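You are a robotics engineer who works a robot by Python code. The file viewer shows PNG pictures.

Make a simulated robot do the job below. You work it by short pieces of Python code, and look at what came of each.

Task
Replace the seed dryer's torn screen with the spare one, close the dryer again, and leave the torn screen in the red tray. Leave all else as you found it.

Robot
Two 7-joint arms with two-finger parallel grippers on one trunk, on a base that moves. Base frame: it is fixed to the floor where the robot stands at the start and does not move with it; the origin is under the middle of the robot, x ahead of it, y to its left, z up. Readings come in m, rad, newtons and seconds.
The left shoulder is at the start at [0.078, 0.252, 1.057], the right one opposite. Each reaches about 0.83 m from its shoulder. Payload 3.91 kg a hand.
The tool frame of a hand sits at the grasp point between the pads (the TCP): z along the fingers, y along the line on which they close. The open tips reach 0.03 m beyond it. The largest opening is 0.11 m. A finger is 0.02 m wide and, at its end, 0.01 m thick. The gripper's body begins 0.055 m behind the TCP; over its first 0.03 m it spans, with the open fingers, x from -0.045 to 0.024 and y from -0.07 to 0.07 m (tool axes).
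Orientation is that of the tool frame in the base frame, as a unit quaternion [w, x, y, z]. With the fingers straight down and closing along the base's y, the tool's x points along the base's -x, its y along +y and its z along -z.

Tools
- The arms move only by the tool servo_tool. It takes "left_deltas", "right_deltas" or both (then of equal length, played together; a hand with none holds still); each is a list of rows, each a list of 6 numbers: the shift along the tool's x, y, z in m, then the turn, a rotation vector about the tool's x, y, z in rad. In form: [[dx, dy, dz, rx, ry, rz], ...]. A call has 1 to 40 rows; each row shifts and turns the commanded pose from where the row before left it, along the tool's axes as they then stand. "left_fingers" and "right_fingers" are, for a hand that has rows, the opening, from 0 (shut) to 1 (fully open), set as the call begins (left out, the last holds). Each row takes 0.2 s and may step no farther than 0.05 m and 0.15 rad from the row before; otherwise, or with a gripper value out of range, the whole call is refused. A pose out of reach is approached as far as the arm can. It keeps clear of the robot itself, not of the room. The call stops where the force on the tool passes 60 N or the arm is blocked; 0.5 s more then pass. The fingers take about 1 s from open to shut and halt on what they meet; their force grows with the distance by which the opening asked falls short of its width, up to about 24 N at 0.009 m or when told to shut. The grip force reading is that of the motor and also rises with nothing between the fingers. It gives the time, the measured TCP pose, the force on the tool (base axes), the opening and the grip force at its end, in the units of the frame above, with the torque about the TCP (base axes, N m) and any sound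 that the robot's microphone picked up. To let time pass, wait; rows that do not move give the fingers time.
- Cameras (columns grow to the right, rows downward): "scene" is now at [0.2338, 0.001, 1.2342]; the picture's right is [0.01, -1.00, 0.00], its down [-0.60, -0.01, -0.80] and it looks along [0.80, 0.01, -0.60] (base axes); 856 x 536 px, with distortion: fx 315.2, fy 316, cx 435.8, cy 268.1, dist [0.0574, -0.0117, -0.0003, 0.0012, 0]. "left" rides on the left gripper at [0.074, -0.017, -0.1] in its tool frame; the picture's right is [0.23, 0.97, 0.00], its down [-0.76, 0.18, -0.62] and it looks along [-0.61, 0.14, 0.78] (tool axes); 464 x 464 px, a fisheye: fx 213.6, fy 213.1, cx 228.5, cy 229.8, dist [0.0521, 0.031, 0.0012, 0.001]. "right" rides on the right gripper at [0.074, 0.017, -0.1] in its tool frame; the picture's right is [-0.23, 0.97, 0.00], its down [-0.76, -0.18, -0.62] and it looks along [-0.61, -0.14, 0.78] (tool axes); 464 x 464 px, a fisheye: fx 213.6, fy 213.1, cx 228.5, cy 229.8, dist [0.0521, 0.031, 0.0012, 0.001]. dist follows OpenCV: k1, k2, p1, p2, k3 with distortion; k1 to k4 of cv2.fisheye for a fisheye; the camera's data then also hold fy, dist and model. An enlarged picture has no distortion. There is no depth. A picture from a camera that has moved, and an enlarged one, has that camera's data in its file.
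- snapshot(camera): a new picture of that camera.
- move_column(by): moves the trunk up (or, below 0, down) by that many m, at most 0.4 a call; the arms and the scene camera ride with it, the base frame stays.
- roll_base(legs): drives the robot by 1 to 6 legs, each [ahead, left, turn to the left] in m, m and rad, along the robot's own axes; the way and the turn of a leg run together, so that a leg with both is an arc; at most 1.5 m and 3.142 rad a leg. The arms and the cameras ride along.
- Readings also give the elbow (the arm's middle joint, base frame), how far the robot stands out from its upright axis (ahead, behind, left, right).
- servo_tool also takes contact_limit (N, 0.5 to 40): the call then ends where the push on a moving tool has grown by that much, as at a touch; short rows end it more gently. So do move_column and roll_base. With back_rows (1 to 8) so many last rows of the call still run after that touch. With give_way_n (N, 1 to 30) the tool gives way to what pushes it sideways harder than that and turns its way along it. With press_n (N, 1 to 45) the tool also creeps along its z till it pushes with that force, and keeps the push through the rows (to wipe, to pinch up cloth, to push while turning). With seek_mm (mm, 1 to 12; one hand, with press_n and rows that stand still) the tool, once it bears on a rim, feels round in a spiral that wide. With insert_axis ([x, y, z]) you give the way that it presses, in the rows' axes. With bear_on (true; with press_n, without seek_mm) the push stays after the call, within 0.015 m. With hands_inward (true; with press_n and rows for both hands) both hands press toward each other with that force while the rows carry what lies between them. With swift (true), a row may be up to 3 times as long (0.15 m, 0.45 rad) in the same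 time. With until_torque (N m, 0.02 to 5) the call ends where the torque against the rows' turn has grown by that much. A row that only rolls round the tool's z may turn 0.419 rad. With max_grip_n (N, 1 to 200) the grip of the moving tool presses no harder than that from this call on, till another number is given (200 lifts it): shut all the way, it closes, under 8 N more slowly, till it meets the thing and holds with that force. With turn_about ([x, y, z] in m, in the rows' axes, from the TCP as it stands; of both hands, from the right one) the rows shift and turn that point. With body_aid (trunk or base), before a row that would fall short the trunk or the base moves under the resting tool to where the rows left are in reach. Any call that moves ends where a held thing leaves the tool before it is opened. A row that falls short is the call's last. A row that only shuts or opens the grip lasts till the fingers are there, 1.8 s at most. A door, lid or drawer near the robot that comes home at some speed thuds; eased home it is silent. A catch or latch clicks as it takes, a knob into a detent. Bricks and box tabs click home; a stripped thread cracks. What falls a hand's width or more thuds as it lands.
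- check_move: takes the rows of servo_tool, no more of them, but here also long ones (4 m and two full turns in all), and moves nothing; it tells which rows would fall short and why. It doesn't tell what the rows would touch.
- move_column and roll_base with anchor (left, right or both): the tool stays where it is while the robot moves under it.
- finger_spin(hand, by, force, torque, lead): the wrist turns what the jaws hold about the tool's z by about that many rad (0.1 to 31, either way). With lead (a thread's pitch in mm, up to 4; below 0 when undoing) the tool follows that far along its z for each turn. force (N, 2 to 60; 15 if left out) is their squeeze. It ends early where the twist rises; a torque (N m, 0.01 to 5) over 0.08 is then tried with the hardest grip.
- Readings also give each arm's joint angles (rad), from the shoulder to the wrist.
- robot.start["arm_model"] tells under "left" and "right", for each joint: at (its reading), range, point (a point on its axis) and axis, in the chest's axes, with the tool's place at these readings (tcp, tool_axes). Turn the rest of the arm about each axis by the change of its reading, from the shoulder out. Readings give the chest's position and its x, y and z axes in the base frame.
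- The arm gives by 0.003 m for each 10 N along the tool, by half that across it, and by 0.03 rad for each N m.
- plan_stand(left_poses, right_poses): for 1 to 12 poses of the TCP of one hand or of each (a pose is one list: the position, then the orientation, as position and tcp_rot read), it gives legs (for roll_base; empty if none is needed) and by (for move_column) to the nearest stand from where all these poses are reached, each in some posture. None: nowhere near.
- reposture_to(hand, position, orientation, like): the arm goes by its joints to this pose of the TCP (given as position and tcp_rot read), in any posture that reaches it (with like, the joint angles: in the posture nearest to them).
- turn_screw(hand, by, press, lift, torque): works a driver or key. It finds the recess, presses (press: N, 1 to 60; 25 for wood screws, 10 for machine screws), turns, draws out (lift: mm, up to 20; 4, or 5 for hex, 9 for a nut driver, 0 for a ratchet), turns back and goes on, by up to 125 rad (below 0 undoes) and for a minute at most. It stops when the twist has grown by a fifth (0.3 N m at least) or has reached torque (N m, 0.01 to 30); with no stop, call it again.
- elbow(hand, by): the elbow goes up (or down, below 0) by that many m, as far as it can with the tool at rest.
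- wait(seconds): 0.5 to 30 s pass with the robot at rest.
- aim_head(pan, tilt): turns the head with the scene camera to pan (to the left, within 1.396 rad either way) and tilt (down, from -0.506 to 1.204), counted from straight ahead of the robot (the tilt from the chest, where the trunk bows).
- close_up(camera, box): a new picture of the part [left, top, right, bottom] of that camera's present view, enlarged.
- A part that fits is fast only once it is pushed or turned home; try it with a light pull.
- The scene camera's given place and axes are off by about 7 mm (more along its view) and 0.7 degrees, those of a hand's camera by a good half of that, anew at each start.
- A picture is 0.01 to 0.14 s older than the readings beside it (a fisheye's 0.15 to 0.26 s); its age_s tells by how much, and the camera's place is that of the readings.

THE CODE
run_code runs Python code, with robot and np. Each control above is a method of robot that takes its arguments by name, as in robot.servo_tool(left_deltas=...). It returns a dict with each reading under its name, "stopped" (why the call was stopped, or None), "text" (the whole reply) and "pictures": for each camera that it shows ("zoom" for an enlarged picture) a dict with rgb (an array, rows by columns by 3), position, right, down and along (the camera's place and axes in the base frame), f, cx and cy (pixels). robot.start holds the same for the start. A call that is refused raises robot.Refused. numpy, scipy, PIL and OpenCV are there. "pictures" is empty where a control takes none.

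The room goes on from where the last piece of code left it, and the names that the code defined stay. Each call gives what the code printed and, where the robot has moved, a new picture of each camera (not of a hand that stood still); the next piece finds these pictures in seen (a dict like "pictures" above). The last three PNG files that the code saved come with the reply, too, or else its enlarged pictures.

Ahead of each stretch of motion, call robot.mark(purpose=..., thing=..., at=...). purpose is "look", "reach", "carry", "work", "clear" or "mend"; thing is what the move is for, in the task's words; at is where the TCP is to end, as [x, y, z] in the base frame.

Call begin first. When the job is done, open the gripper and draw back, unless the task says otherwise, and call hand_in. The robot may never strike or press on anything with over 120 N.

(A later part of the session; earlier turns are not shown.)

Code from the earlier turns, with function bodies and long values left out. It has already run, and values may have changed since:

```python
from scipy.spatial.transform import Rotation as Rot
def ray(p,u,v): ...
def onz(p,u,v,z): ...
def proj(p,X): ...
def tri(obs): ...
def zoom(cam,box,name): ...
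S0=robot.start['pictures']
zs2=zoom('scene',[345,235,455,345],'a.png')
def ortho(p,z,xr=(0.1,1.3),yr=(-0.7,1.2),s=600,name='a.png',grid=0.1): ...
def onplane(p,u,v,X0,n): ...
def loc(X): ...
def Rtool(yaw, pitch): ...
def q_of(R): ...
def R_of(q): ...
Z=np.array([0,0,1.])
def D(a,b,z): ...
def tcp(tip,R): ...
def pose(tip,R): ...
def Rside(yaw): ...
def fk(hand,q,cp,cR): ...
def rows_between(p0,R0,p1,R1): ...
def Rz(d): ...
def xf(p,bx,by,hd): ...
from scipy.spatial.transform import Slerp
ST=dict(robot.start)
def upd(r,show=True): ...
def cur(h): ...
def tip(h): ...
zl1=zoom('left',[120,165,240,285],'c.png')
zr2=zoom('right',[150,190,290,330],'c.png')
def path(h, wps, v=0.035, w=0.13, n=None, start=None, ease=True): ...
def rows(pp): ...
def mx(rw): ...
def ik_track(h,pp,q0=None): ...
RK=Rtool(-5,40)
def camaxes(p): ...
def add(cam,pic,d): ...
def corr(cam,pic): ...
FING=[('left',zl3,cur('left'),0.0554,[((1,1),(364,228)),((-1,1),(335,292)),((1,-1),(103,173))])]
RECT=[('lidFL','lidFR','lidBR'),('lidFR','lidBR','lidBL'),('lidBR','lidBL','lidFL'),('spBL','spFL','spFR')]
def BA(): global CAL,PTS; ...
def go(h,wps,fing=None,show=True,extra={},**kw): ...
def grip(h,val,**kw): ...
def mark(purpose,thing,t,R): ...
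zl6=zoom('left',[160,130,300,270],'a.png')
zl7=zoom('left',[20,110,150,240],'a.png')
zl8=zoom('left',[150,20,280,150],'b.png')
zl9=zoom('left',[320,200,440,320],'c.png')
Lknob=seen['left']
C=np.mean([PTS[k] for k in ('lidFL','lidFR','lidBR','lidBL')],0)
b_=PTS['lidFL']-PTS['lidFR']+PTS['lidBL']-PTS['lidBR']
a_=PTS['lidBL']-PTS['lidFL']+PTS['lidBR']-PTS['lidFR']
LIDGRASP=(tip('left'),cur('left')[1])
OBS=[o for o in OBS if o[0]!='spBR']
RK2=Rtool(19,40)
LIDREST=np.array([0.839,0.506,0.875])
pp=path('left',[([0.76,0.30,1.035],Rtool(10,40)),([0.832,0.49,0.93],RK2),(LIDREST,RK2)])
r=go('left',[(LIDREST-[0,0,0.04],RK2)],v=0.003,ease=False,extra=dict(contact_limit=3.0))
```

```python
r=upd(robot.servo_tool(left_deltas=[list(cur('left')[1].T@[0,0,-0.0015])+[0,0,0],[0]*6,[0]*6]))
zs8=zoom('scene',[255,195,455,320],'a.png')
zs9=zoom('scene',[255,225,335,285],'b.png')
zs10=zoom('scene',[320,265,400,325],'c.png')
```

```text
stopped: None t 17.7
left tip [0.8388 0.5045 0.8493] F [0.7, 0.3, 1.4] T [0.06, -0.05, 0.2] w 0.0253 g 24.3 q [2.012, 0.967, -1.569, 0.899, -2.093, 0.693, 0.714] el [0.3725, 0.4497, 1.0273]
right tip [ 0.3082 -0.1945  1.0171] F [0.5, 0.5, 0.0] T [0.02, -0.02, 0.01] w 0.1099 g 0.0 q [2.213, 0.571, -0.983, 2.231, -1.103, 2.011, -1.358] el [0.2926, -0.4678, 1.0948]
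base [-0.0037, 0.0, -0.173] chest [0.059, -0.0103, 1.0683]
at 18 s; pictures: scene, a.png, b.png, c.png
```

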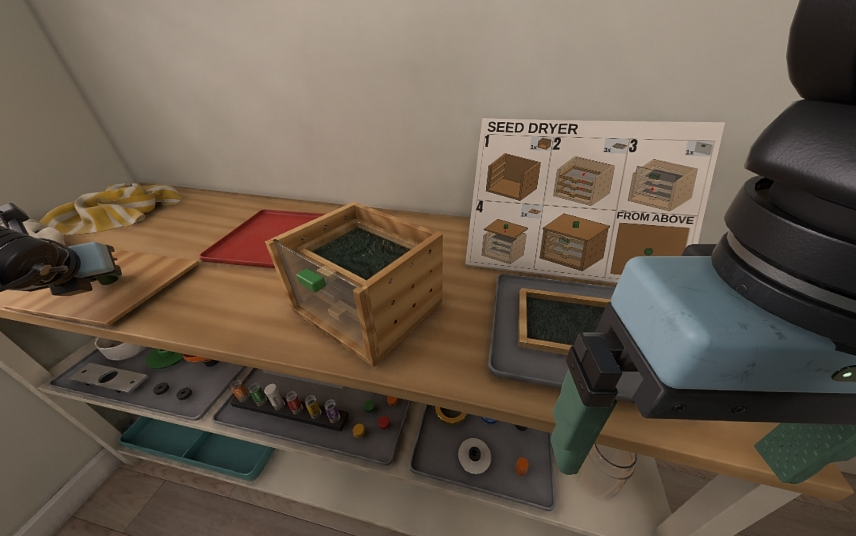

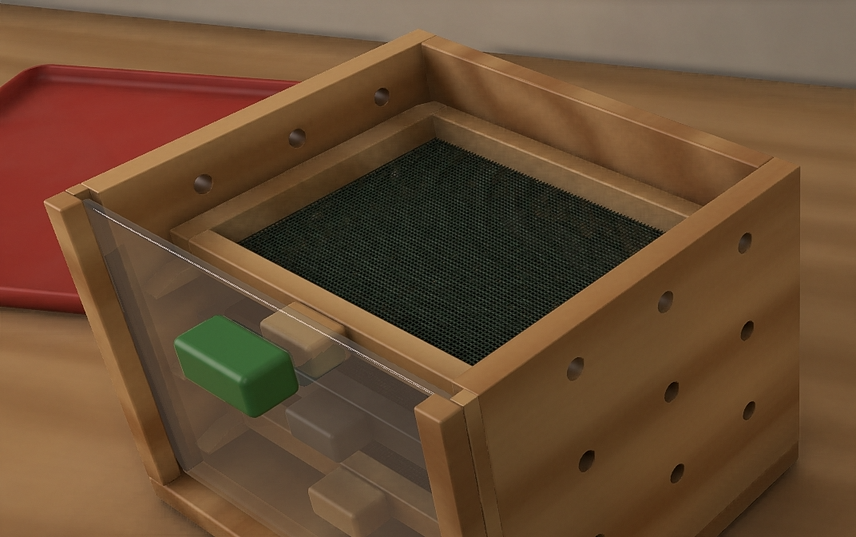

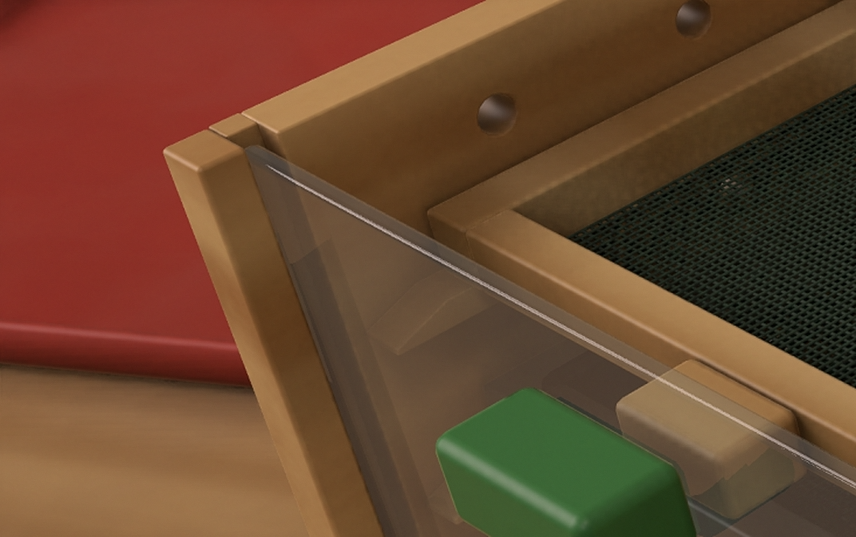

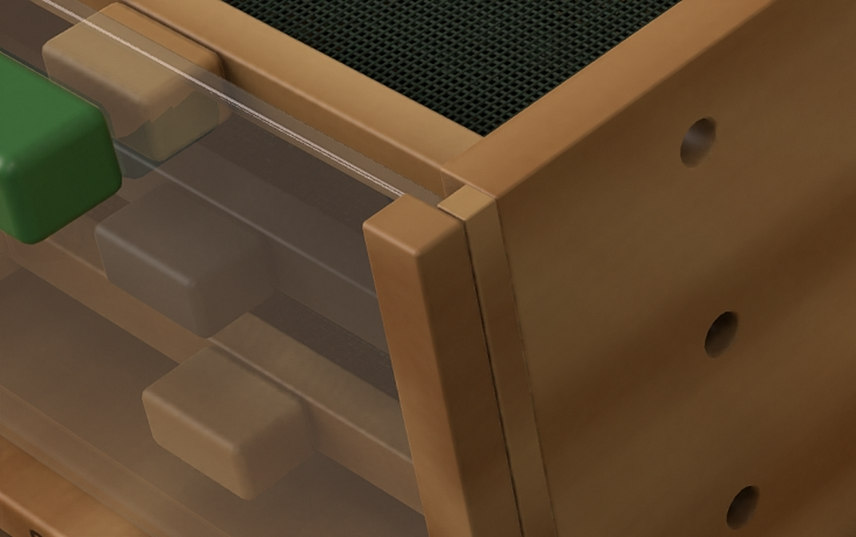

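```python
LIDPUT=(tip('left'),cur('left')[1]);Lput=robot.snapshot(camera='left')['pictures']['left']
YAW=-45.3
A=np.array([np.cos(np.radians(YAW)),np.sin(np.radians(YAW)),0]);B=np.array([-A[1],A[0],0])
C=np.array([0.687,0.0132,0])
def loc(X): return np.array([(X-C)@A,(X-C)@B,X[2]])
c8,c9,c10,c2=[corr('scene',p) for p in (zs8,zs9,zs10,zs2)]
for zt in (0.970,0.971,0.972):
    print(zt,[loc(onz(c8,*uv,zt)) for uv in [(43,201),(440,422),(801,166),(419,28)]])
zt=0.971
print('L post',[loc(onz(c9,*uv,zt)) for uv in [(163,151),(203,172),(247,150),(208,128),(226,137),(258,122),(241,113),(279,133)]])
print('R post',[loc(onz(c10,*uv,zt)) for uv in [(362,223),(416,257),(464,221),(407,193),(437,206),(466,184),(497,199)]])
for n,uv in [('handle front top mid',(338,167)),('handle front bot mid',(342,209)),('handle back top mid',(386,145)),('tab low front top',(433,335)),('tab low front bot',(436,363)),('tab low back top',(467,317)),('tab mid front top',(424,247)),('tab mid front bot',(426,277))]:
    print(n,loc(onplane(c2,*uv,C,B)))
cl=corr('left',zl1);print('left cam handle front top mid',loc(onplane(cl,255,297,C,B)),'front bot mid',loc(onplane(cl,270,276,C,B)))
HT=D(-0.092,0.004,0.947)
for yw in (0,10):
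  for nm,Rt in (('camleft',Rside(yw)),('camright',Rside(yw)@np.diag([-1,-1,1]))):
    pre=HT-0.05*Rt[:,2];p0,R0=cur('right')
    for mid in ([0.48,-0.06,1.03],[0.50,-0.10,1.04],[0.5,0.0,1.02]):
        Rm=Slerp([0,1],Rot.from_matrix([R0,Rt]))(0.55).as_matrix()
        pp=path('right',[(mid,Rm),(pre,Rt)])
        print(yw,nm,mid,mx(rows(pp)),robot.check_move(right_deltas=rows(pp))['text'])
```

```text
0.97 [array([-0.0889,  0.1078,  0.97  ]), array([-0.0886, -0.1027,  0.97  ]), array([ 0.0921, -0.1033,  0.97  ]), array([0.0924, 0.1084, 0.97  ])]
0.971 [array([-0.0896,  0.106 ,  0.971 ]), array([-0.0893, -0.1037,  0.971 ]), array([ 0.0907, -0.1043,  0.971 ]), array([0.091 , 0.1066, 0.971 ])]
0.972 [array([-0.0903,  0.1042,  0.972 ]), array([-0.09  , -0.1047,  0.972 ]), array([ 0.0893, -0.1052,  0.972 ]), array([0.0896, 0.1048, 0.972 ])]
L post [array([-0.0896,  0.1056,  0.971 ]), array([-0.0894,  0.0935,  0.971 ]), array([-0.0809,  0.0939,  0.971 ]), array([-0.0808,  0.1064,  0.971 ]), array([-0.0806,  0.101 ,  0.971 ]), array([-0.0744,  0.101 ,  0.971 ]), array([-0.0745,  0.1063,  0.971 ]), array([-0.0744,  0.0945,  0.971 ])]
R post [array([-0.0892, -0.0924,  0.971 ]), array([-0.0898, -0.1041,  0.971 ]), array([-0.0805, -0.1039,  0.971 ]), array([-0.0809, -0.0926,  0.971 ]), array([-0.0804, -0.0983,  0.971 ]), array([-0.0746, -0.098 ,  0.971 ]), array([-0.0743, -0.1041,  0.971 ])]
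handle front top mid [-0.0994 -0.      0.9528]
handle front bot mid [-0.1     0.      0.9371]
handle back top mid [-0.0814 -0.      0.9519]
tab low front top [-0.0712  0.      0.8659]
tab low front bot [-0.0711 -0.      0.8526]
tab low back top [-0.0561  0.      0.8647]
tab mid front top [-0.0712 -0.      0.9053]
tab mid front bot [-0.0716 -0.      0.8925]
left cam handle front top mid [-0.0908 -0.      0.9426] front bot mid [-0.099  -0.      0.9349]
0 camleft [0.48, -0.06, 1.03] (18, np.float64(0.031), np.float64(0.123)) right hand would fall short: row 17, 18 (row 17: the arm would meet the robot's body; short by 0.022 m and 0.087 rad; no clear posture reaches the last pose from here; it does with the base 0.071 m ahead and 0.071 to the left; it does with the tool turned by [0.0, 0.262, 0.0] rad about the base axes; with body_aid the robot looks for a place from which the rows are in reach)
0 camleft [0.5, -0.1, 1.04] (18, np.float64(0.038), np.float64(0.123)) right hand would fall short: row 17, 18 (row 17: the arm would meet the robot's body; short by 0.022 m and 0.07 rad; no clear posture reaches the last pose from here; it does with the base 0.071 m ahead and 0.071 to the left; it does with the tool turned by [0.0, 0.262, 0.0] rad about the base axes; with body_aid the robot looks for a place from which the rows are in reach)
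0 camleft [0.5, 0.0, 1.02] (18, np.float64(0.034), np.float64(0.123)) right hand would fall short: row 16, 17, 18 (row 16: the arm would meet the robot's body; short by 0.004 m and 0.017 rad; no clear posture reaches the last pose from here; it does with the base 0.071 m ahead and 0.071 to the left; it does with the tool turned by [0.0, 0.262, 0.0] rad about the base axes; with body_aid the robot looks for a place from which the rows are in reach)
0 camright [0.48, -0.06, 1.03] (19, np.float64(0.027), np.float64(0.128)) right hand would fall short: row 14, 17, 18, 19 (row 14: the arm would meet the robot's body; short by 0.008 m and 0.035 rad; another posture of the arm reaches the last pose; with body_aid the robot looks for a place from which the rows are in reach)
0 camright [0.5, -0.1, 1.04] (19, np.float64(0.033), np.float64(0.128)) right hand would fall short: row 16, 18, 19 (row 16: the arm would meet the robot's body; short by 0.02 m and 0.087 rad; another posture of the arm reaches the last pose; with body_aid the robot looks for a place from which the rows are in reach)
0 camright [0.5, 0.0, 1.02] (19, np.float64(0.035), np.float64(0.128)) right hand would fall short: row 11, 12, 13, 14, 15, 16, 17, 18, 19 (row 11: the arm would meet the robot's body; short by 0.011 m and 0.087 rad; another posture of the arm reaches the last pose; with body_aid the robot looks for a place from which the rows are in reach)
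10 camleft [0.48, -0.06, 1.03] (17, np.float64(0.032), np.float64(0.125)) right hand would fall short: row 16, 17 (row 16: the arm would meet the robot's body; short by 0.02 m and 0.087 rad; another posture of the arm reaches the last pose; with body_aid the robot looks for a place from which the rows are in reach)
10 camleft [0.5, -0.1, 1.04] (17, np.float64(0.039), np.float64(0.125)) right hand would fall short: row 16, 17 (row 16: the arm would meet the robot's body; short by 0.022 m and 0.07 rad; another posture of the arm reaches the last pose; with body_aid the robot looks for a place from which the rows are in reach)
10 camleft [0.5, 0.0, 1.02] (17, np.float64(0.036), np.float64(0.125)) right hand would fall short: row 16, 17 (row 16: the arm would meet the robot's body; short by 0.015 m and 0.087 rad; another posture of the arm reaches the last pose; with body_aid the robot looks for a place from which the rows are in reach)
10 camright [0.48, -0.06, 1.03] (20, np.float64(0.024), np.float64(0.127)) right hand would fall short: row 17, 19, 20 (row 17: the arm would meet the robot's body; short by 0.013 m and 0.07 rad; another posture of the arm reaches the last pose; with body_aid the robot looks for a place from which the rows are in reach)
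10 camright [0.5, -0.1, 1.04] (20, np.float64(0.03), np.float64(0.127)) right hand would fall short: row 19, 20 (row 19: the arm would meet the robot's body; short by 0.022 m and 0.087 rad; another posture of the arm reaches the last pose; with body_aid the robot looks for a place from which the rows are in reach)
10 camright [0.5, 0.0, 1.02] (20, np.float64(0.033), np.float64(0.127)) right hand would fall short: row 13, 18, 19, 20 (row 13: the arm would meet the robot's body; short by 0.005 m and 0.035 rad; another posture of the arm reaches the last pose; with body_aid the robot looks for a place from which the rows are in reach)
at 18 s; pictures: scene
```

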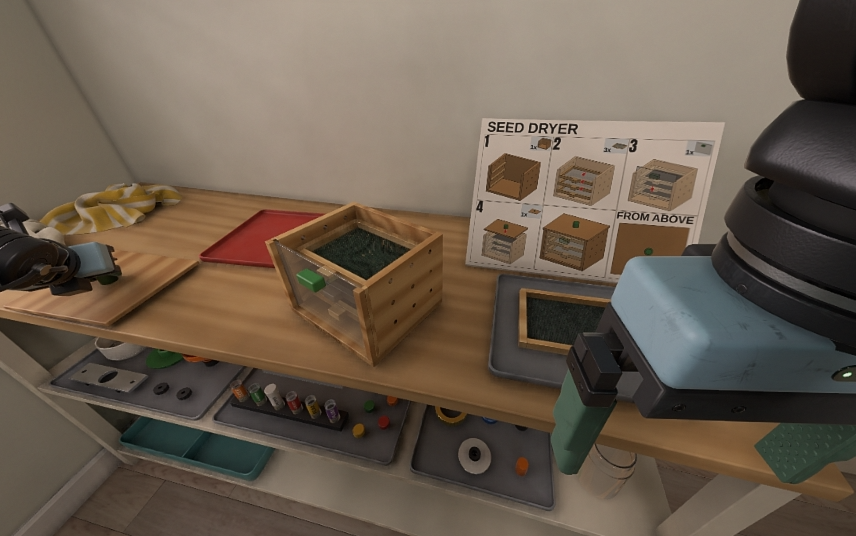

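```python
RPn=Rtool(YAW+90,48)@np.diag([-1,-1,1]); RS=Rtool(YAW,33)
PT=D(-0.0785,0.008,0.963)
p0,R0=cur('right');Rm=Slerp([0,1],Rot.from_matrix([R0,RPn]))(0.8).as_matrix()
wr=[(PT-0.06*B+[0,0,0.07],Rm),(PT+[0,0,0.03]-0.005*B,RPn)]
wl=[(tip('left')-0.04*RK2[:,2]+[0,0,0.025],RK2),([0.62,0.30,0.92],Rtool(-25,35)),(D(-0.20,0,0.903),RS)]
pl=path('left',wl,n=19);pr=path('right',wr,n=19)
print(mx(rows(pl)),mx(rows(pr)),robot.check_move(left_deltas=rows(pl),right_deltas=rows(pr))['text'])
pr2=pr+path('right',[(PT,RPn)],start=pr[-1],n=1)[1:]
pr2+=path('right',[(PT+[0,0,0.165],RPn)],start=pr2[-1],n=4,ease=False)[1:]
print(robot.check_move(right_deltas=rows(pr2))['text'])
for park,yw in (([0.42,-0.62,1.13],-25),([0.35,-0.68,1.10],-40),([0.25,-0.72,1.05],-50)):
    pr3=pr2+path('right',[([0.58,-0.30,1.14],Rtool(10,48)@np.diag([-1,-1,1])),(park,Rtool(yw,48)@np.diag([-1,-1,1]))],start=pr2[-1],n=12,ease=False)[1:]
    print(park,robot.check_move(right_deltas=rows(pr3))['text'])
```

```text
(19, np.float64(0.031), np.float64(0.082)) (19, np.float64(0.027), np.float64(0.088)) every row is in reach
every row is in reach
[0.42, -0.62, 1.13] every row is in reach
[0.35, -0.68, 1.1] every row is in reach
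[0.25, -0.72, 1.05] every row is in reach
at 18 s; pictures: scene
```

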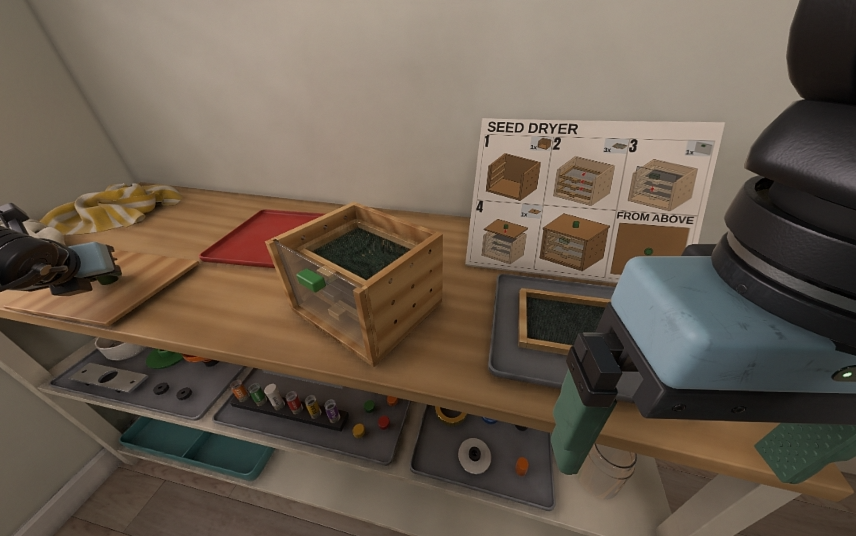

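```python
mark('clear',"seed dryer's lid",wl[0][0],RK2)
r=grip('left',0.45)
Lput2=robot.snapshot(camera='left')['pictures']['left'];LIDPUT2=(tip('left'),cur('left')[1])
wl[0]=(tip('left')-0.04*RK2[:,2]+[0,0,0.025],RK2)
pl=path('left',wl,n=19);pr=path('right',wr,n=19)
mark('reach',"seed dryer's front pane",PT,RPn)
r=upd(robot.servo_tool(left_deltas=rows(pl),right_deltas=rows(pr),right_fingers=0.25))
print(loc(tip('left')),loc(tip('right')))
def rerr(h,R): return np.degrees(np.stack([A,B,Z])@Rot.from_matrix(cur(h)[1]@R.T).as_rotvec())
print(rerr('left',RS),rerr('right',RPn))
zr3=zoom('right',[150,110,310,270],'a.png')
zl10=zoom('left',[120,0,360,200],'b.png')
zs11=zoom('scene',[255,195,400,320],'c.png')
```

```text
stopped: None t 18.5
left tip [0.8372 0.5048 0.8472] F [-0.1, 0.2, 0.3] T [-0.01, 0.0, 0.01] w 0.0492 g 0.1 q [2.009, 0.967, -1.569, 0.899, -2.094, 0.689, 0.717] el [0.3725, 0.4497, 1.0273]
right tip [ 0.3083 -0.1944  1.0171] F [-0.2, 1.4, 0.3] T [-0.01, -0.04, -0.01] w 0.1099 g 0.1 q [2.213, 0.571, -0.983, 2.231, -1.103, 2.011, -1.358] el [0.2926, -0.4678, 1.0948]
base [-0.0037, 0.0, -0.173] chest [0.0592, -0.0102, 1.0682]
stopped: None t 22.8
left tip [0.5461 0.1529 0.9038] F [-0.3, 0.6, -0.9] T [0.01, -0.04, 0.01] w 0.0492 g 0.1 q [2.035, 1.435, -1.583, 2.349, -2.129, 0.579, 0.564] el [0.2483, 0.5439, 1.0497]
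right tip [0.6333 0.0712 0.9951] F [0.4, -0.3, 0.2] T [0.02, 0.0, 0.0] w 0.0277 g 0.0 q [2.227, -0.014, -1.372, 1.244, -1.792, 1.094, -2.789] el [0.3656, -0.2831, 1.094]
base [-0.0037, 0.0, -0.173] chest [0.059, -0.0103, 1.069]
[-0.1984 -0.0019  0.9038] [-0.079   0.0026  0.9951]
[ 0.1361  0.0935 -0.1165] [-0.1467 -0.3449 -0.4325]
at 23 s; pictures: scene, right, left, a.png, b.png, c.png
```

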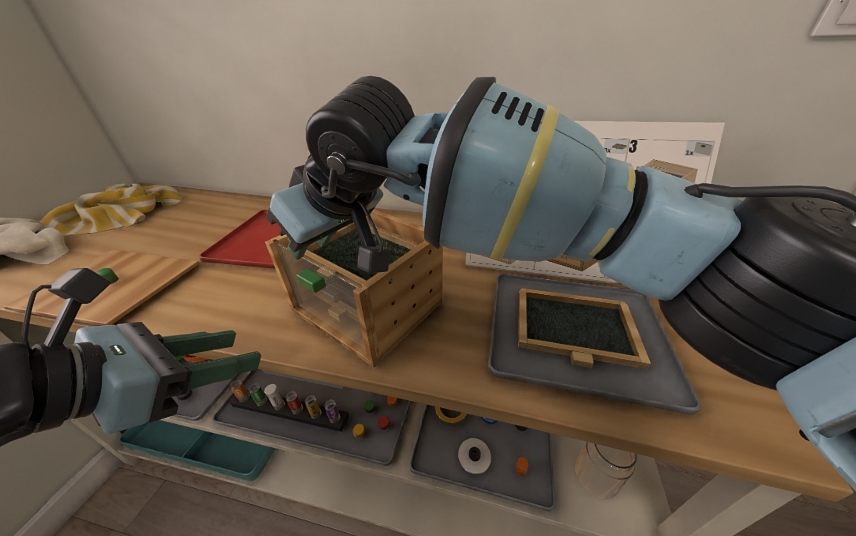

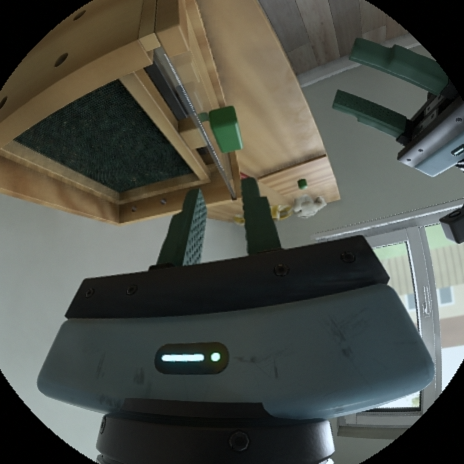

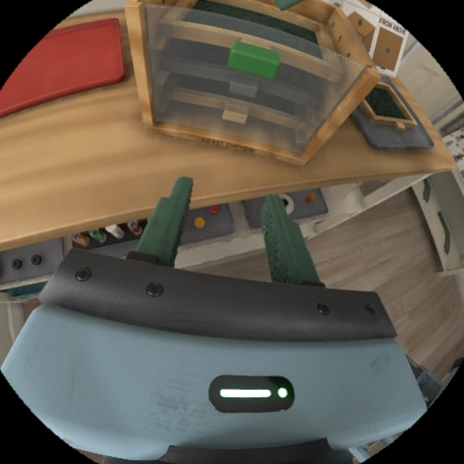

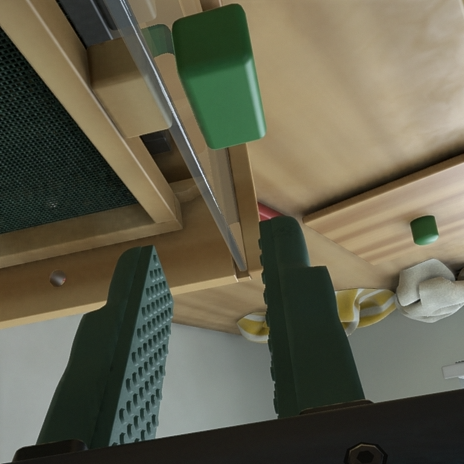

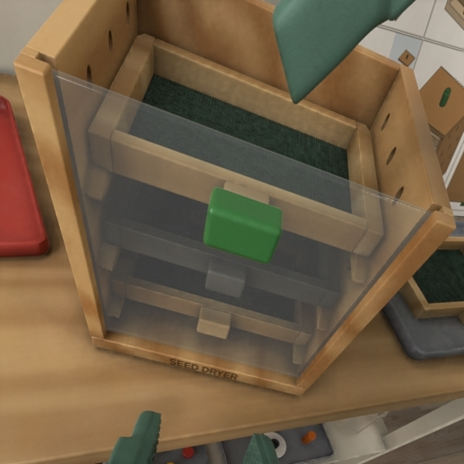

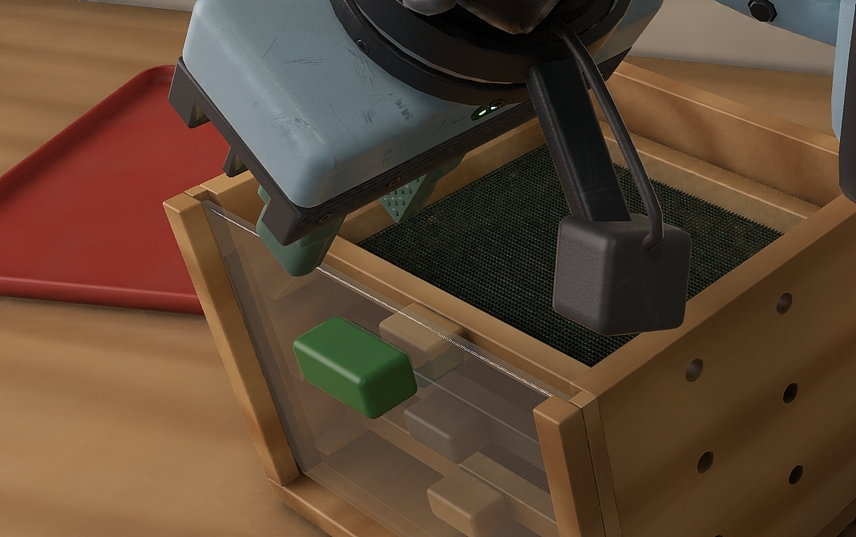

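```python
zr4=zoom('right',[120,5,220,105],'a.png')
zr5=zoom('right',[180,150,270,240],'b.png')
zs12=zoom('scene',[500,275,670,385],'c.png')
Rpre=cur('right');Lpre=cur('left')
```

```text
at 23 s; pictures: a.png, b.png, c.png
```

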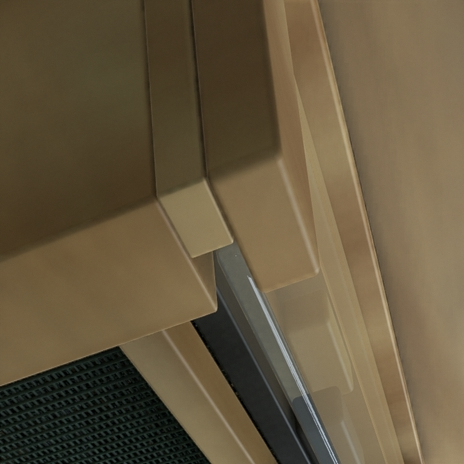

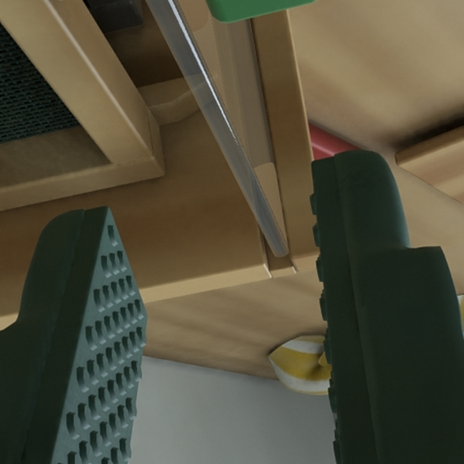

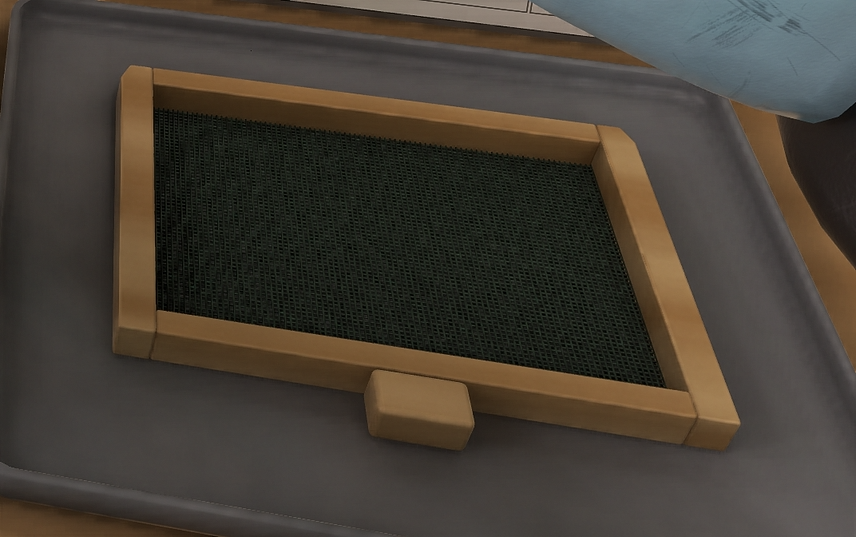

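```python
zl11=zoom('left',[105,0,185,80],'a.png')
zl12=zoom('left',[340,50,430,140],'b.png')
zl13=zoom('left',[200,30,300,130],'c.png')
```

```text
at 23 s; pictures: a.png, b.png, c.png
```

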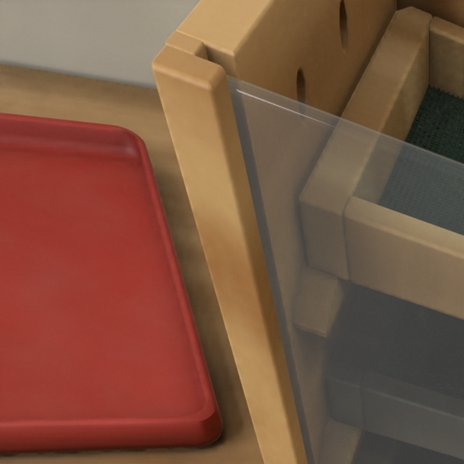

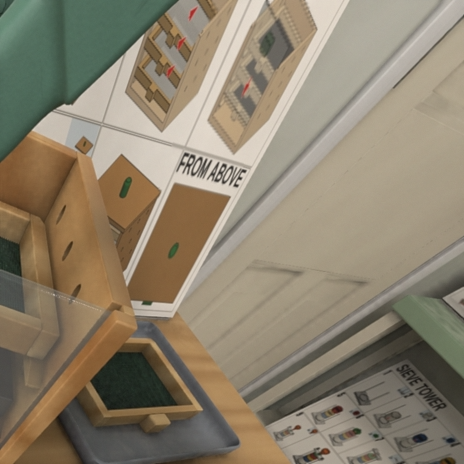

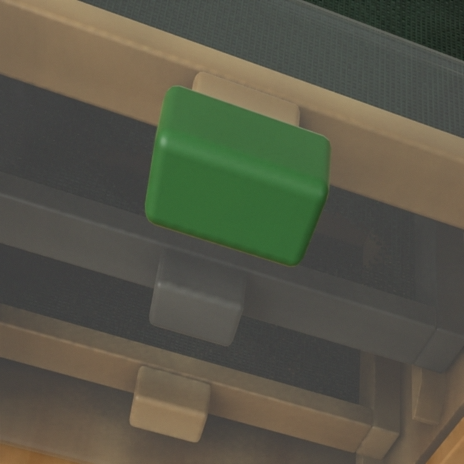

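```python
add('scene',zs9,dict(topFL=(163,151),postLin=(203,172),wallLin=(279,133),tsL=(467,232)))
add('scene',zs8,dict(topBR=(801,166)))
add('scene',zs10,dict(topFR=(416,257),postRin=(362,223),gR1=(464,221),gR2=(497,199),gR3=(437,206),gR4=(466,184)))
add('right',zr4,dict(topFR=(281,154),postRin=(320,272),gR1=(206,177),gR2=(156,197),gR3=(233,242),gR4=(191,259)))
add('right',zr5,dict(wallLin=(266,265)))
add('left',zl11,dict(topFL=(152,64),postLin=(212,85),wallLin=(234,55),tsL=(345,210)))
add('left',zl12,dict(topFR=(137,326),postRin=(116,320),topBR=(92,159),spFR=(203,409)))
add('scene',zs12,dict(spFL=(114,327),spFR=(741,421),spsL=(155,333),spsR=(697,414)))
add('right',zr2,dict(spsL=(339,191),spsR=(108,197)))
OBS=[o for o in OBS if o[0] not in('spBL','redBL','redFL')]
FING.append(('right',zr5,Rpre,0.0277,[((1,-1),(107,206)),((-1,-1),(147,314)),((1,1),(312,162))]))
LEVEL=[['lidFL','lidFR','lidBR','lidBL'],['spFL','spFR','spsL','spsR'],['topFL','postLin','wallLin','topFR','postRin','gR1','gR2','gR3','gR4','topBR']]
RECT=RECT[:3]+[('topFL','topFR','topBR')]
BA()
for k in PTS:
    if not k.startswith('sp'): print(k,loc(PTS[k]))
zp=PTS['gR3'][2]-0.0012
c4,c5,c3=[corr('right',p) for p in (zr4,zr5,zr3)]
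print('pane top',[loc(onz(c4,*uv,zp)) for uv in [(215,252),(238,246),(319,463),(341,463)]],[loc(onz(c5,*uv,zp)) for uv in [(146,0),(177,0),(272,252),(289,250)]])
```

```text
scene [ 0.0023 -0.0011  0.0136  0.0097 -0.0031  0.0053]
left [-0.0001  0.001   0.0043 -0.0019 -0.0055  0.0045]
right [ 0.0059  0.0013 -0.0035 -0.0071 -0.0021  0.0033]
finger [0.0003 0.0006 0.0011]
gR1 [ 0.5558 -0.0025  0.97  ] [0.001  0.0007 0.0009]
gR2 [ 0.56   -0.0068  0.97  ] [0.001  0.0007 0.0009]
gR3 [0.56   0.0013 0.97  ] [0.001  0.0007 0.0009]
gR4 [ 0.5641 -0.0027  0.97  ] [0.001  0.0007 0.0009]
knob [0.6873 0.0132 1.0008] [0.0011 0.0005 0.0017]
lidBL [0.8303 0.0227 0.9764] [0.0014 0.0008 0.0013]
lidBR [ 0.6781 -0.1282  0.9763] [0.001  0.0009 0.0013]
lidFL [0.6991 0.1541 0.9762] [0.0011 0.0007 0.0013]
lidFR [0.5475 0.004  0.9763] [0.0008 0.0007 0.0012]
postLin [0.6906 0.141  0.97  ] [0.0017 0.001  0.0009]
postRin [0.5579 0.0116 0.9698] [0.0008 0.0007 0.0009]
spFL [ 0.5533 -0.2251  0.8349] [0.002  0.0012 0.0023]
spFR [ 0.4857 -0.3974  0.8349] [0.0017 0.0021 0.0022]
spsL [ 0.5472 -0.2362  0.8349] [0.0022 0.0013 0.0023]
spsR [ 0.4895 -0.3855  0.8349] [0.0021 0.0022 0.0023]
topBR [ 0.6733 -0.1241  0.97  ] [0.0016 0.0014 0.0009]
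topFL [0.6993 0.1488 0.9699] [0.0015 0.0009 0.0009]
topFR [0.5498 0.004  0.9698] [0.0008 0.0007 0.0009]
tsL [0.7042 0.1063 0.9451] [0.0021 0.0011 0.0014]
wallLin [0.7007 0.1308 0.9701] [0.0012 0.0008 0.0008]
[('lidFR', 'left', 1.8), ('lidFL', 'left', 1.6), ('lidBR', 'left', 1.6), ('spFR', 'left', 2.7), ('lidFL', 'left', 1.5), ('lidBR', 'left', 1.7), ('spFR', 'left', 3.5)]
gR1 [-0.0812 -0.1043  0.97  ]
gR2 [-0.0751 -0.1044  0.97  ]
gR3 [-0.0809 -0.0986  0.97  ]
gR4 [-0.0752 -0.0985  0.97  ]
knob [0.0002 0.0003 1.0008]
lidBL [0.094  0.1086 0.9764]
lidBR [ 0.0943 -0.1058  0.9763]
lidFL [-0.0916  0.1078  0.9762]
lidFR [-0.0916 -0.1056  0.9763]
postLin [-0.0883  0.0924  0.97  ]
postRin [-0.0897 -0.0929  0.9698]
topBR [ 0.0879 -0.1064  0.97  ]
topFL [-0.0877  0.1042  0.9699]
topFR [-0.09   -0.104   0.9698]
tsL [-0.0541  0.0777  0.9451]
wallLin [-0.074   0.0925  0.9701]
pane top [array([-0.0779, -0.0978,  0.9688]), array([-0.0809, -0.0975,  0.9688]), array([-0.0774, -0.0643,  0.9688]), array([-0.0813, -0.0629,  0.9688])] [array([-0.0772, -0.0205,  0.9688]), array([-0.081 , -0.0188,  0.9688]), array([-0.0763,  0.0895,  0.9688]), array([-0.0802,  0.0906,  0.9688])]
at 23 s; pictures: none, as the robot has not moved
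```

```python
YAW=-45.65
A=np.array([np.cos(np.radians(YAW)),np.sin(np.radians(YAW)),0]);B=np.array([-A[1],A[0],0])
RPn=Rtool(YAW+90,48)@np.diag([-1,-1,1]); RS=Rtool(YAW,33)
def shift(h,d,n=3,ease=True,still=0,fing=None,show=True,**kw):
    wt=np.ones(n)
    if ease and n>=4: wt[0]=wt[-1]=0.35;wt[1]=wt[-2]=0.75
    wt/=wt.sum();dl=cur(h)[1].T@np.array(d,float)
    a={h+'_deltas':[[float(x) for x in dl*w]+[0,0,0] for w in wt]+[[0]*6]*still}
    if fing is not None: a[h+'_fingers']=fing
    return upd(robot.servo_tool(**a,**kw),show)
def rep(h,R): M=np.stack([A,B,Z]);print(h,'loc',loc(tip(h)),'rerr',rerr(h,R),'F',M@ST[h+'_contact_force'],'T',M@ST[h+'_wrist_torque'],'w',ST[h+'_gripper_width'],ST['stopped'])
PT=D(-0.0789,0.007,0.9625)
r=shift('right',PT-tip('right'),n=5);rep('right',RPn)
zr6=zoom('right',[150,130,290,270],'a.png')
zl14=zoom('left',[210,0,320,90],'b.png')
```

```text
stopped: None t 24.2
left tip [0.5464 0.1532 0.904 ] F [0.7, -0.2, 1.1] T [0.01, 0.0, 0.01] w 0.0492 g 0.0 q [2.035, 1.435, -1.583, 2.347, -2.128, 0.578, 0.562] el [0.2483, 0.5439, 1.0497]
right tip [0.6389 0.0745 0.9615] F [0.2, -0.2, 0.3] T [-0.02, 0.0, 0.0] w 0.0277 g 0.0 q [2.176, -0.021, -1.407, 1.239, -1.831, 1.045, -2.784] el [0.3635, -0.2829, 1.0759]
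base [-0.0037, 0.0, -0.173] chest [0.0591, -0.0102, 1.069]
right loc [-0.0774  0.0084  0.9615] rerr [-0.0828 -0.2999  0.0949] F [0.2828 0.0032 0.3   ] T [-0.014  -0.0143  0.    ] w 0.0277 None
at 24 s; pictures: scene, right, a.png, b.png
```

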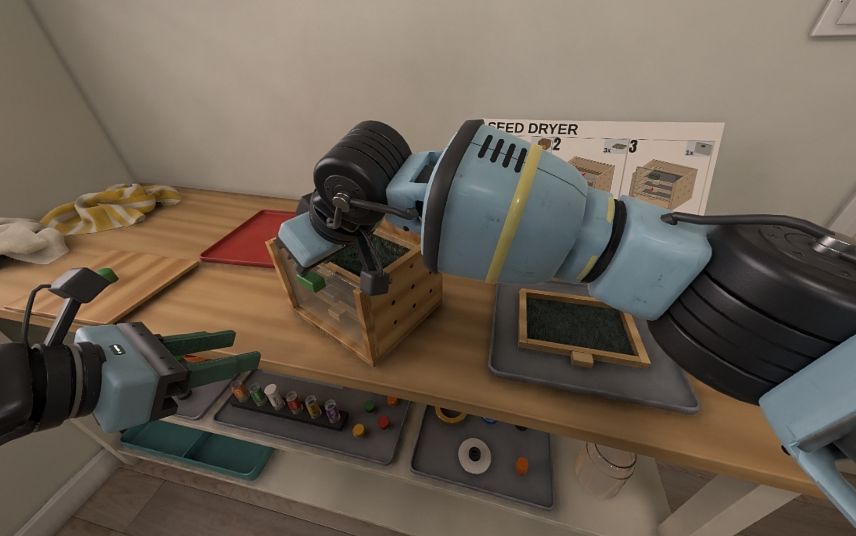

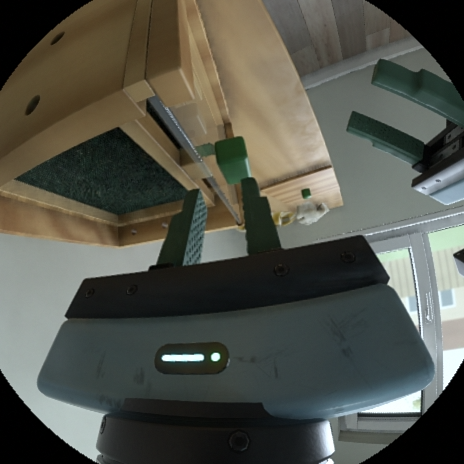

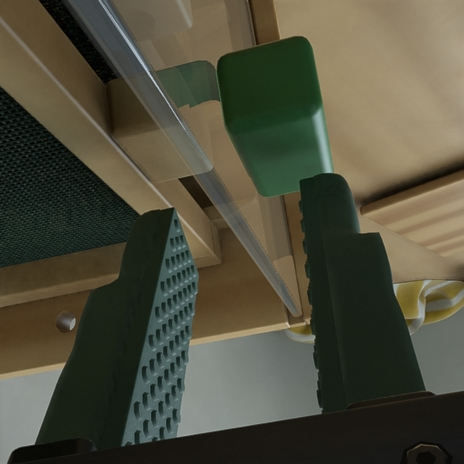

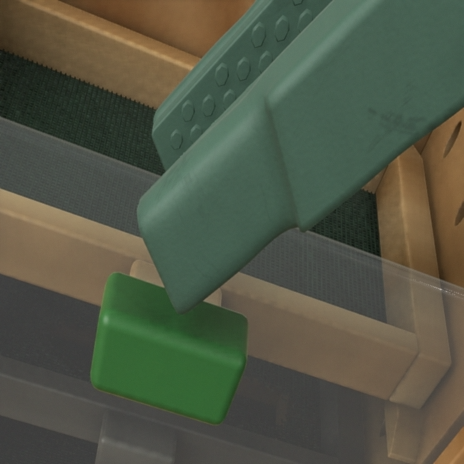

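```python
r=upd(robot.servo_tool(right_deltas=[[0]*6]*3,right_fingers=0.0));rep('right',RPn)
PANEGRASP=(tip('right'),cur('right')[1]);Rgr=robot.snapshot(camera='right')['pictures']['right']
zr7=zoom('right',[150,130,290,270],'a.png')
zl15=zoom('left',[210,0,320,90],'b.png')
```

```text
stopped: None t 25.2
left tip [0.5464 0.1532 0.9039] F [0.1, -0.2, -0.3] T [-0.02, 0.03, -0.01] w 0.0492 g 0.0 q [2.035, 1.435, -1.583, 2.347, -2.128, 0.578, 0.562] el [0.2483, 0.5439, 1.0497]
right tip [0.6388 0.0745 0.9613] F [0.5, -0.1, 0.6] T [-0.01, -0.03, 0.02] w 0.0032 g 23.7 q [2.176, -0.021, -1.407, 1.239, -1.831, 1.045, -2.784] el [0.3635, -0.2829, 1.0759]
base [-0.0037, 0.0, -0.173] chest [0.0591, -0.0102, 1.069]
right loc [-0.0775  0.0084  0.9613] rerr [-0.1819 -0.2596  0.1105] F [0.421  0.2876 0.6   ] T [ 0.0145 -0.0281  0.02  ] w 0.0032 None
at 25 s; pictures: scene, right, a.png, b.png
```

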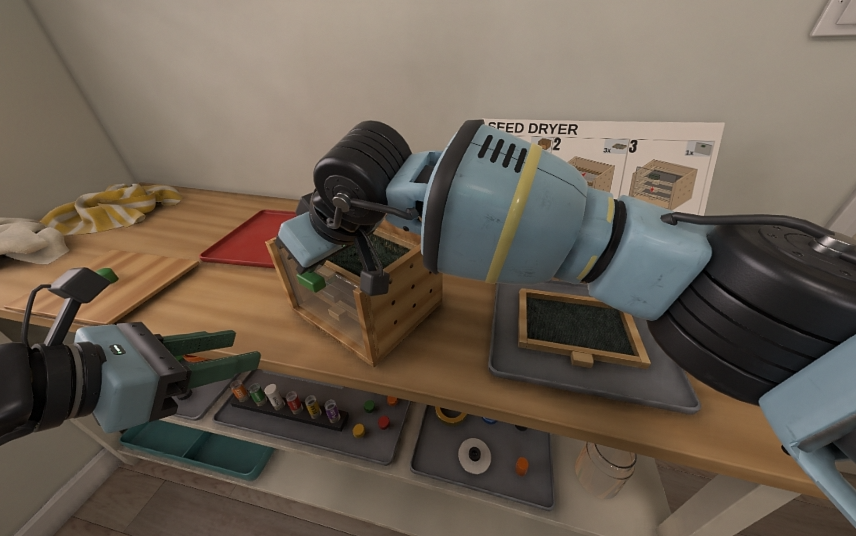

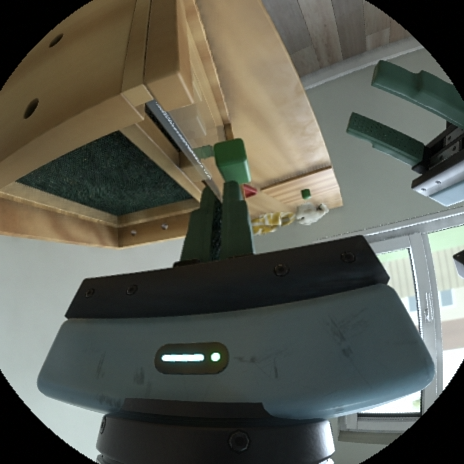

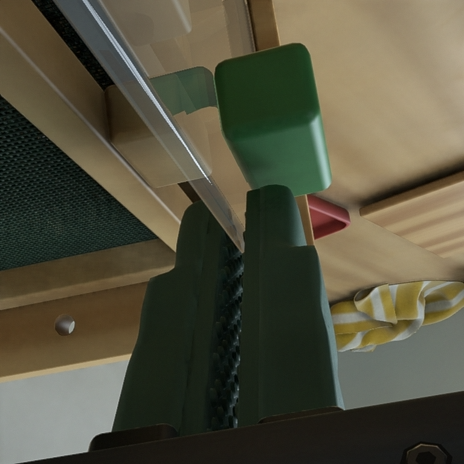

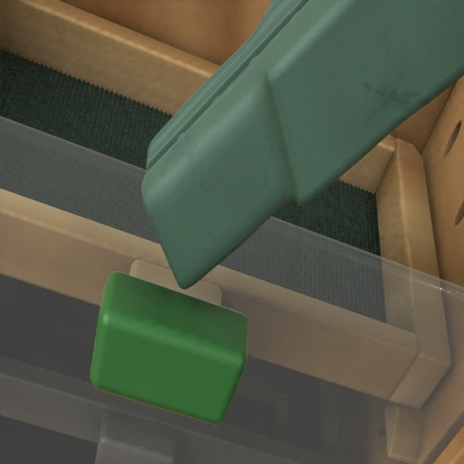

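```python
mark('work',"seed dryer's front pane",PANEGRASP[0]+[0,0,0.152],RPn)
r=shift('right',[0,0,0.152],n=16,contact_limit=6.0);rep('right',RPn)
PANEUP=(tip('right'),cur('right')[1]);PANEUPq=ST['right_joint angles']
zs13=zoom('scene',[255,205,335,265],'a.png')
zs14=zoom('scene',[320,255,400,315],'b.png')
zl16=zoom('left',[150,20,330,160],'c.png')
```

```text
stopped: None t 31.8
left tip [0.5464 0.1532 0.9039] F [0.6, -0.6, -0.2] T [0.0, 0.0, 0.0] w 0.0492 g 0.0 q [2.035, 1.435, -1.583, 2.347, -2.128, 0.578, 0.562] el [0.2483, 0.5439, 1.0497]
right tip [0.6388 0.0718 1.112 ] F [0.8, -0.5, -1.6] T [0.05, 0.04, 0.0] w 0.0036 g 23.8 q [2.421, -0.117, -1.248, 0.979, -1.639, 1.246, -2.939] el [0.3514, -0.2487, 1.1587]
base [-0.0037, 0.0, -0.173] chest [0.0591, -0.0102, 1.069]
right loc [-0.0756  0.0066  1.112 ] rerr [-0.1819 -0.2596  0.1105] F [ 0.9168  0.2225 -1.6   ] T [0.0063 0.0637 0.    ] w 0.0036 None
at 32 s; pictures: scene, right, a.png, b.png, c.png
```

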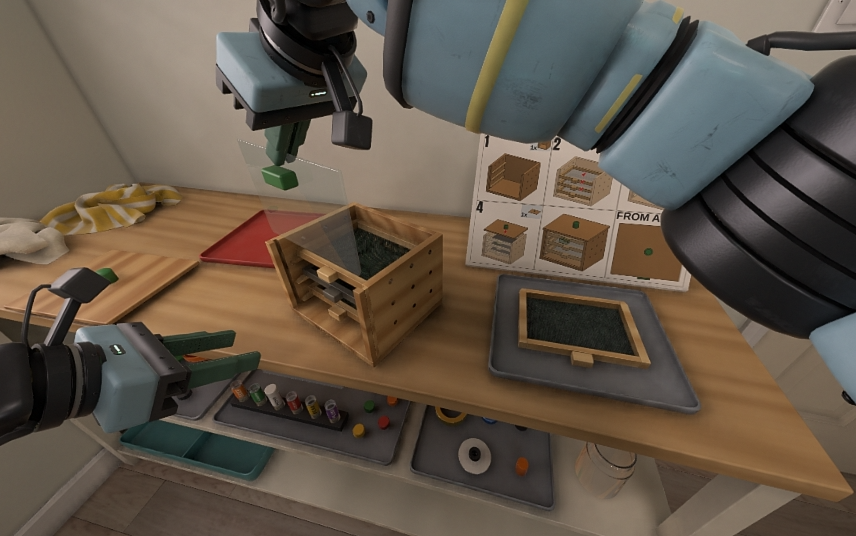

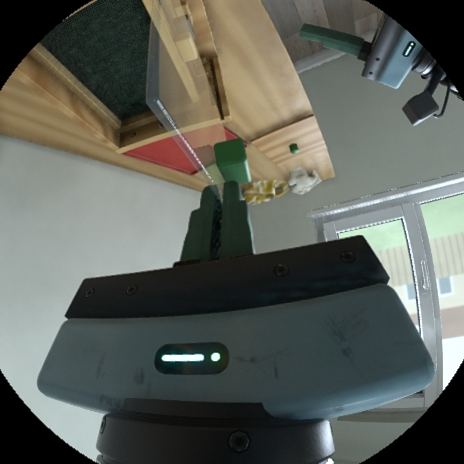

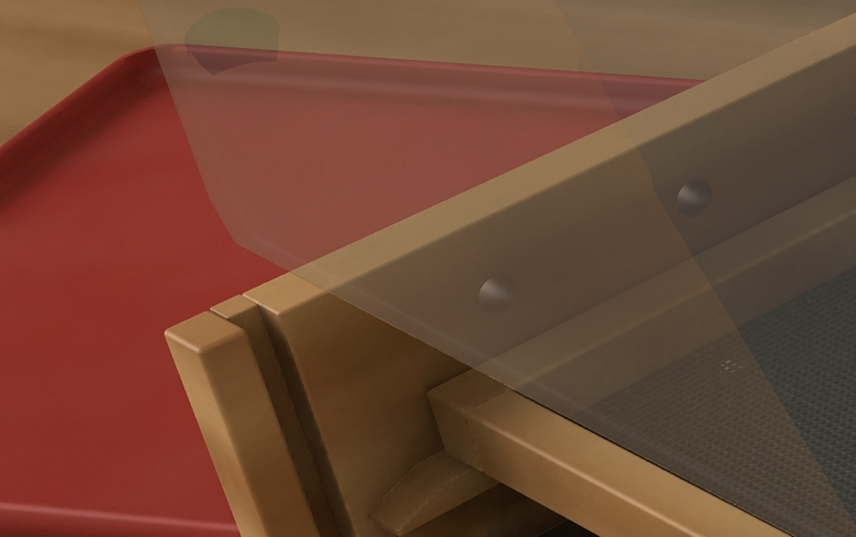

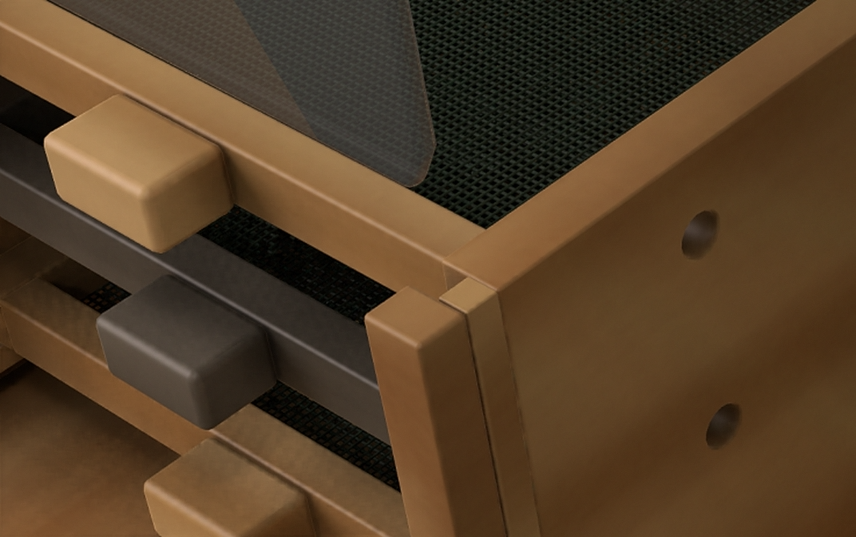

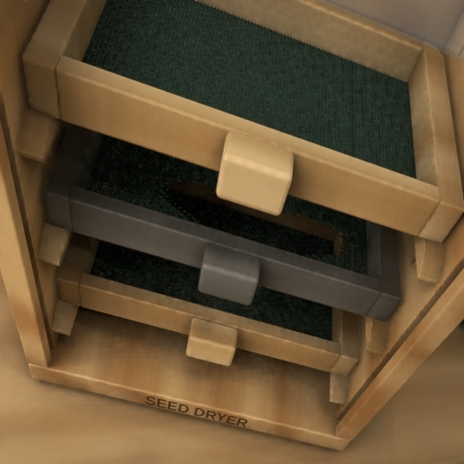

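```python
Rup=seen['right'];Sup=seen['scene'];Lstage=robot.snapshot(camera='left')['pictures']['left'];Lstagepose=cur('left')
zl17=zoom('left',[205,55,285,135],'a.png')
zl18=zoom('left',[125,25,215,135],'b.png')
zl19=zoom('left',[270,55,380,170],'c.png')
zr8=robot.close_up(camera='right',box=[120,0,270,150])['pictures']['zoom']
```

```text
at 32 s; pictures: a.png, b.png, c.png
```

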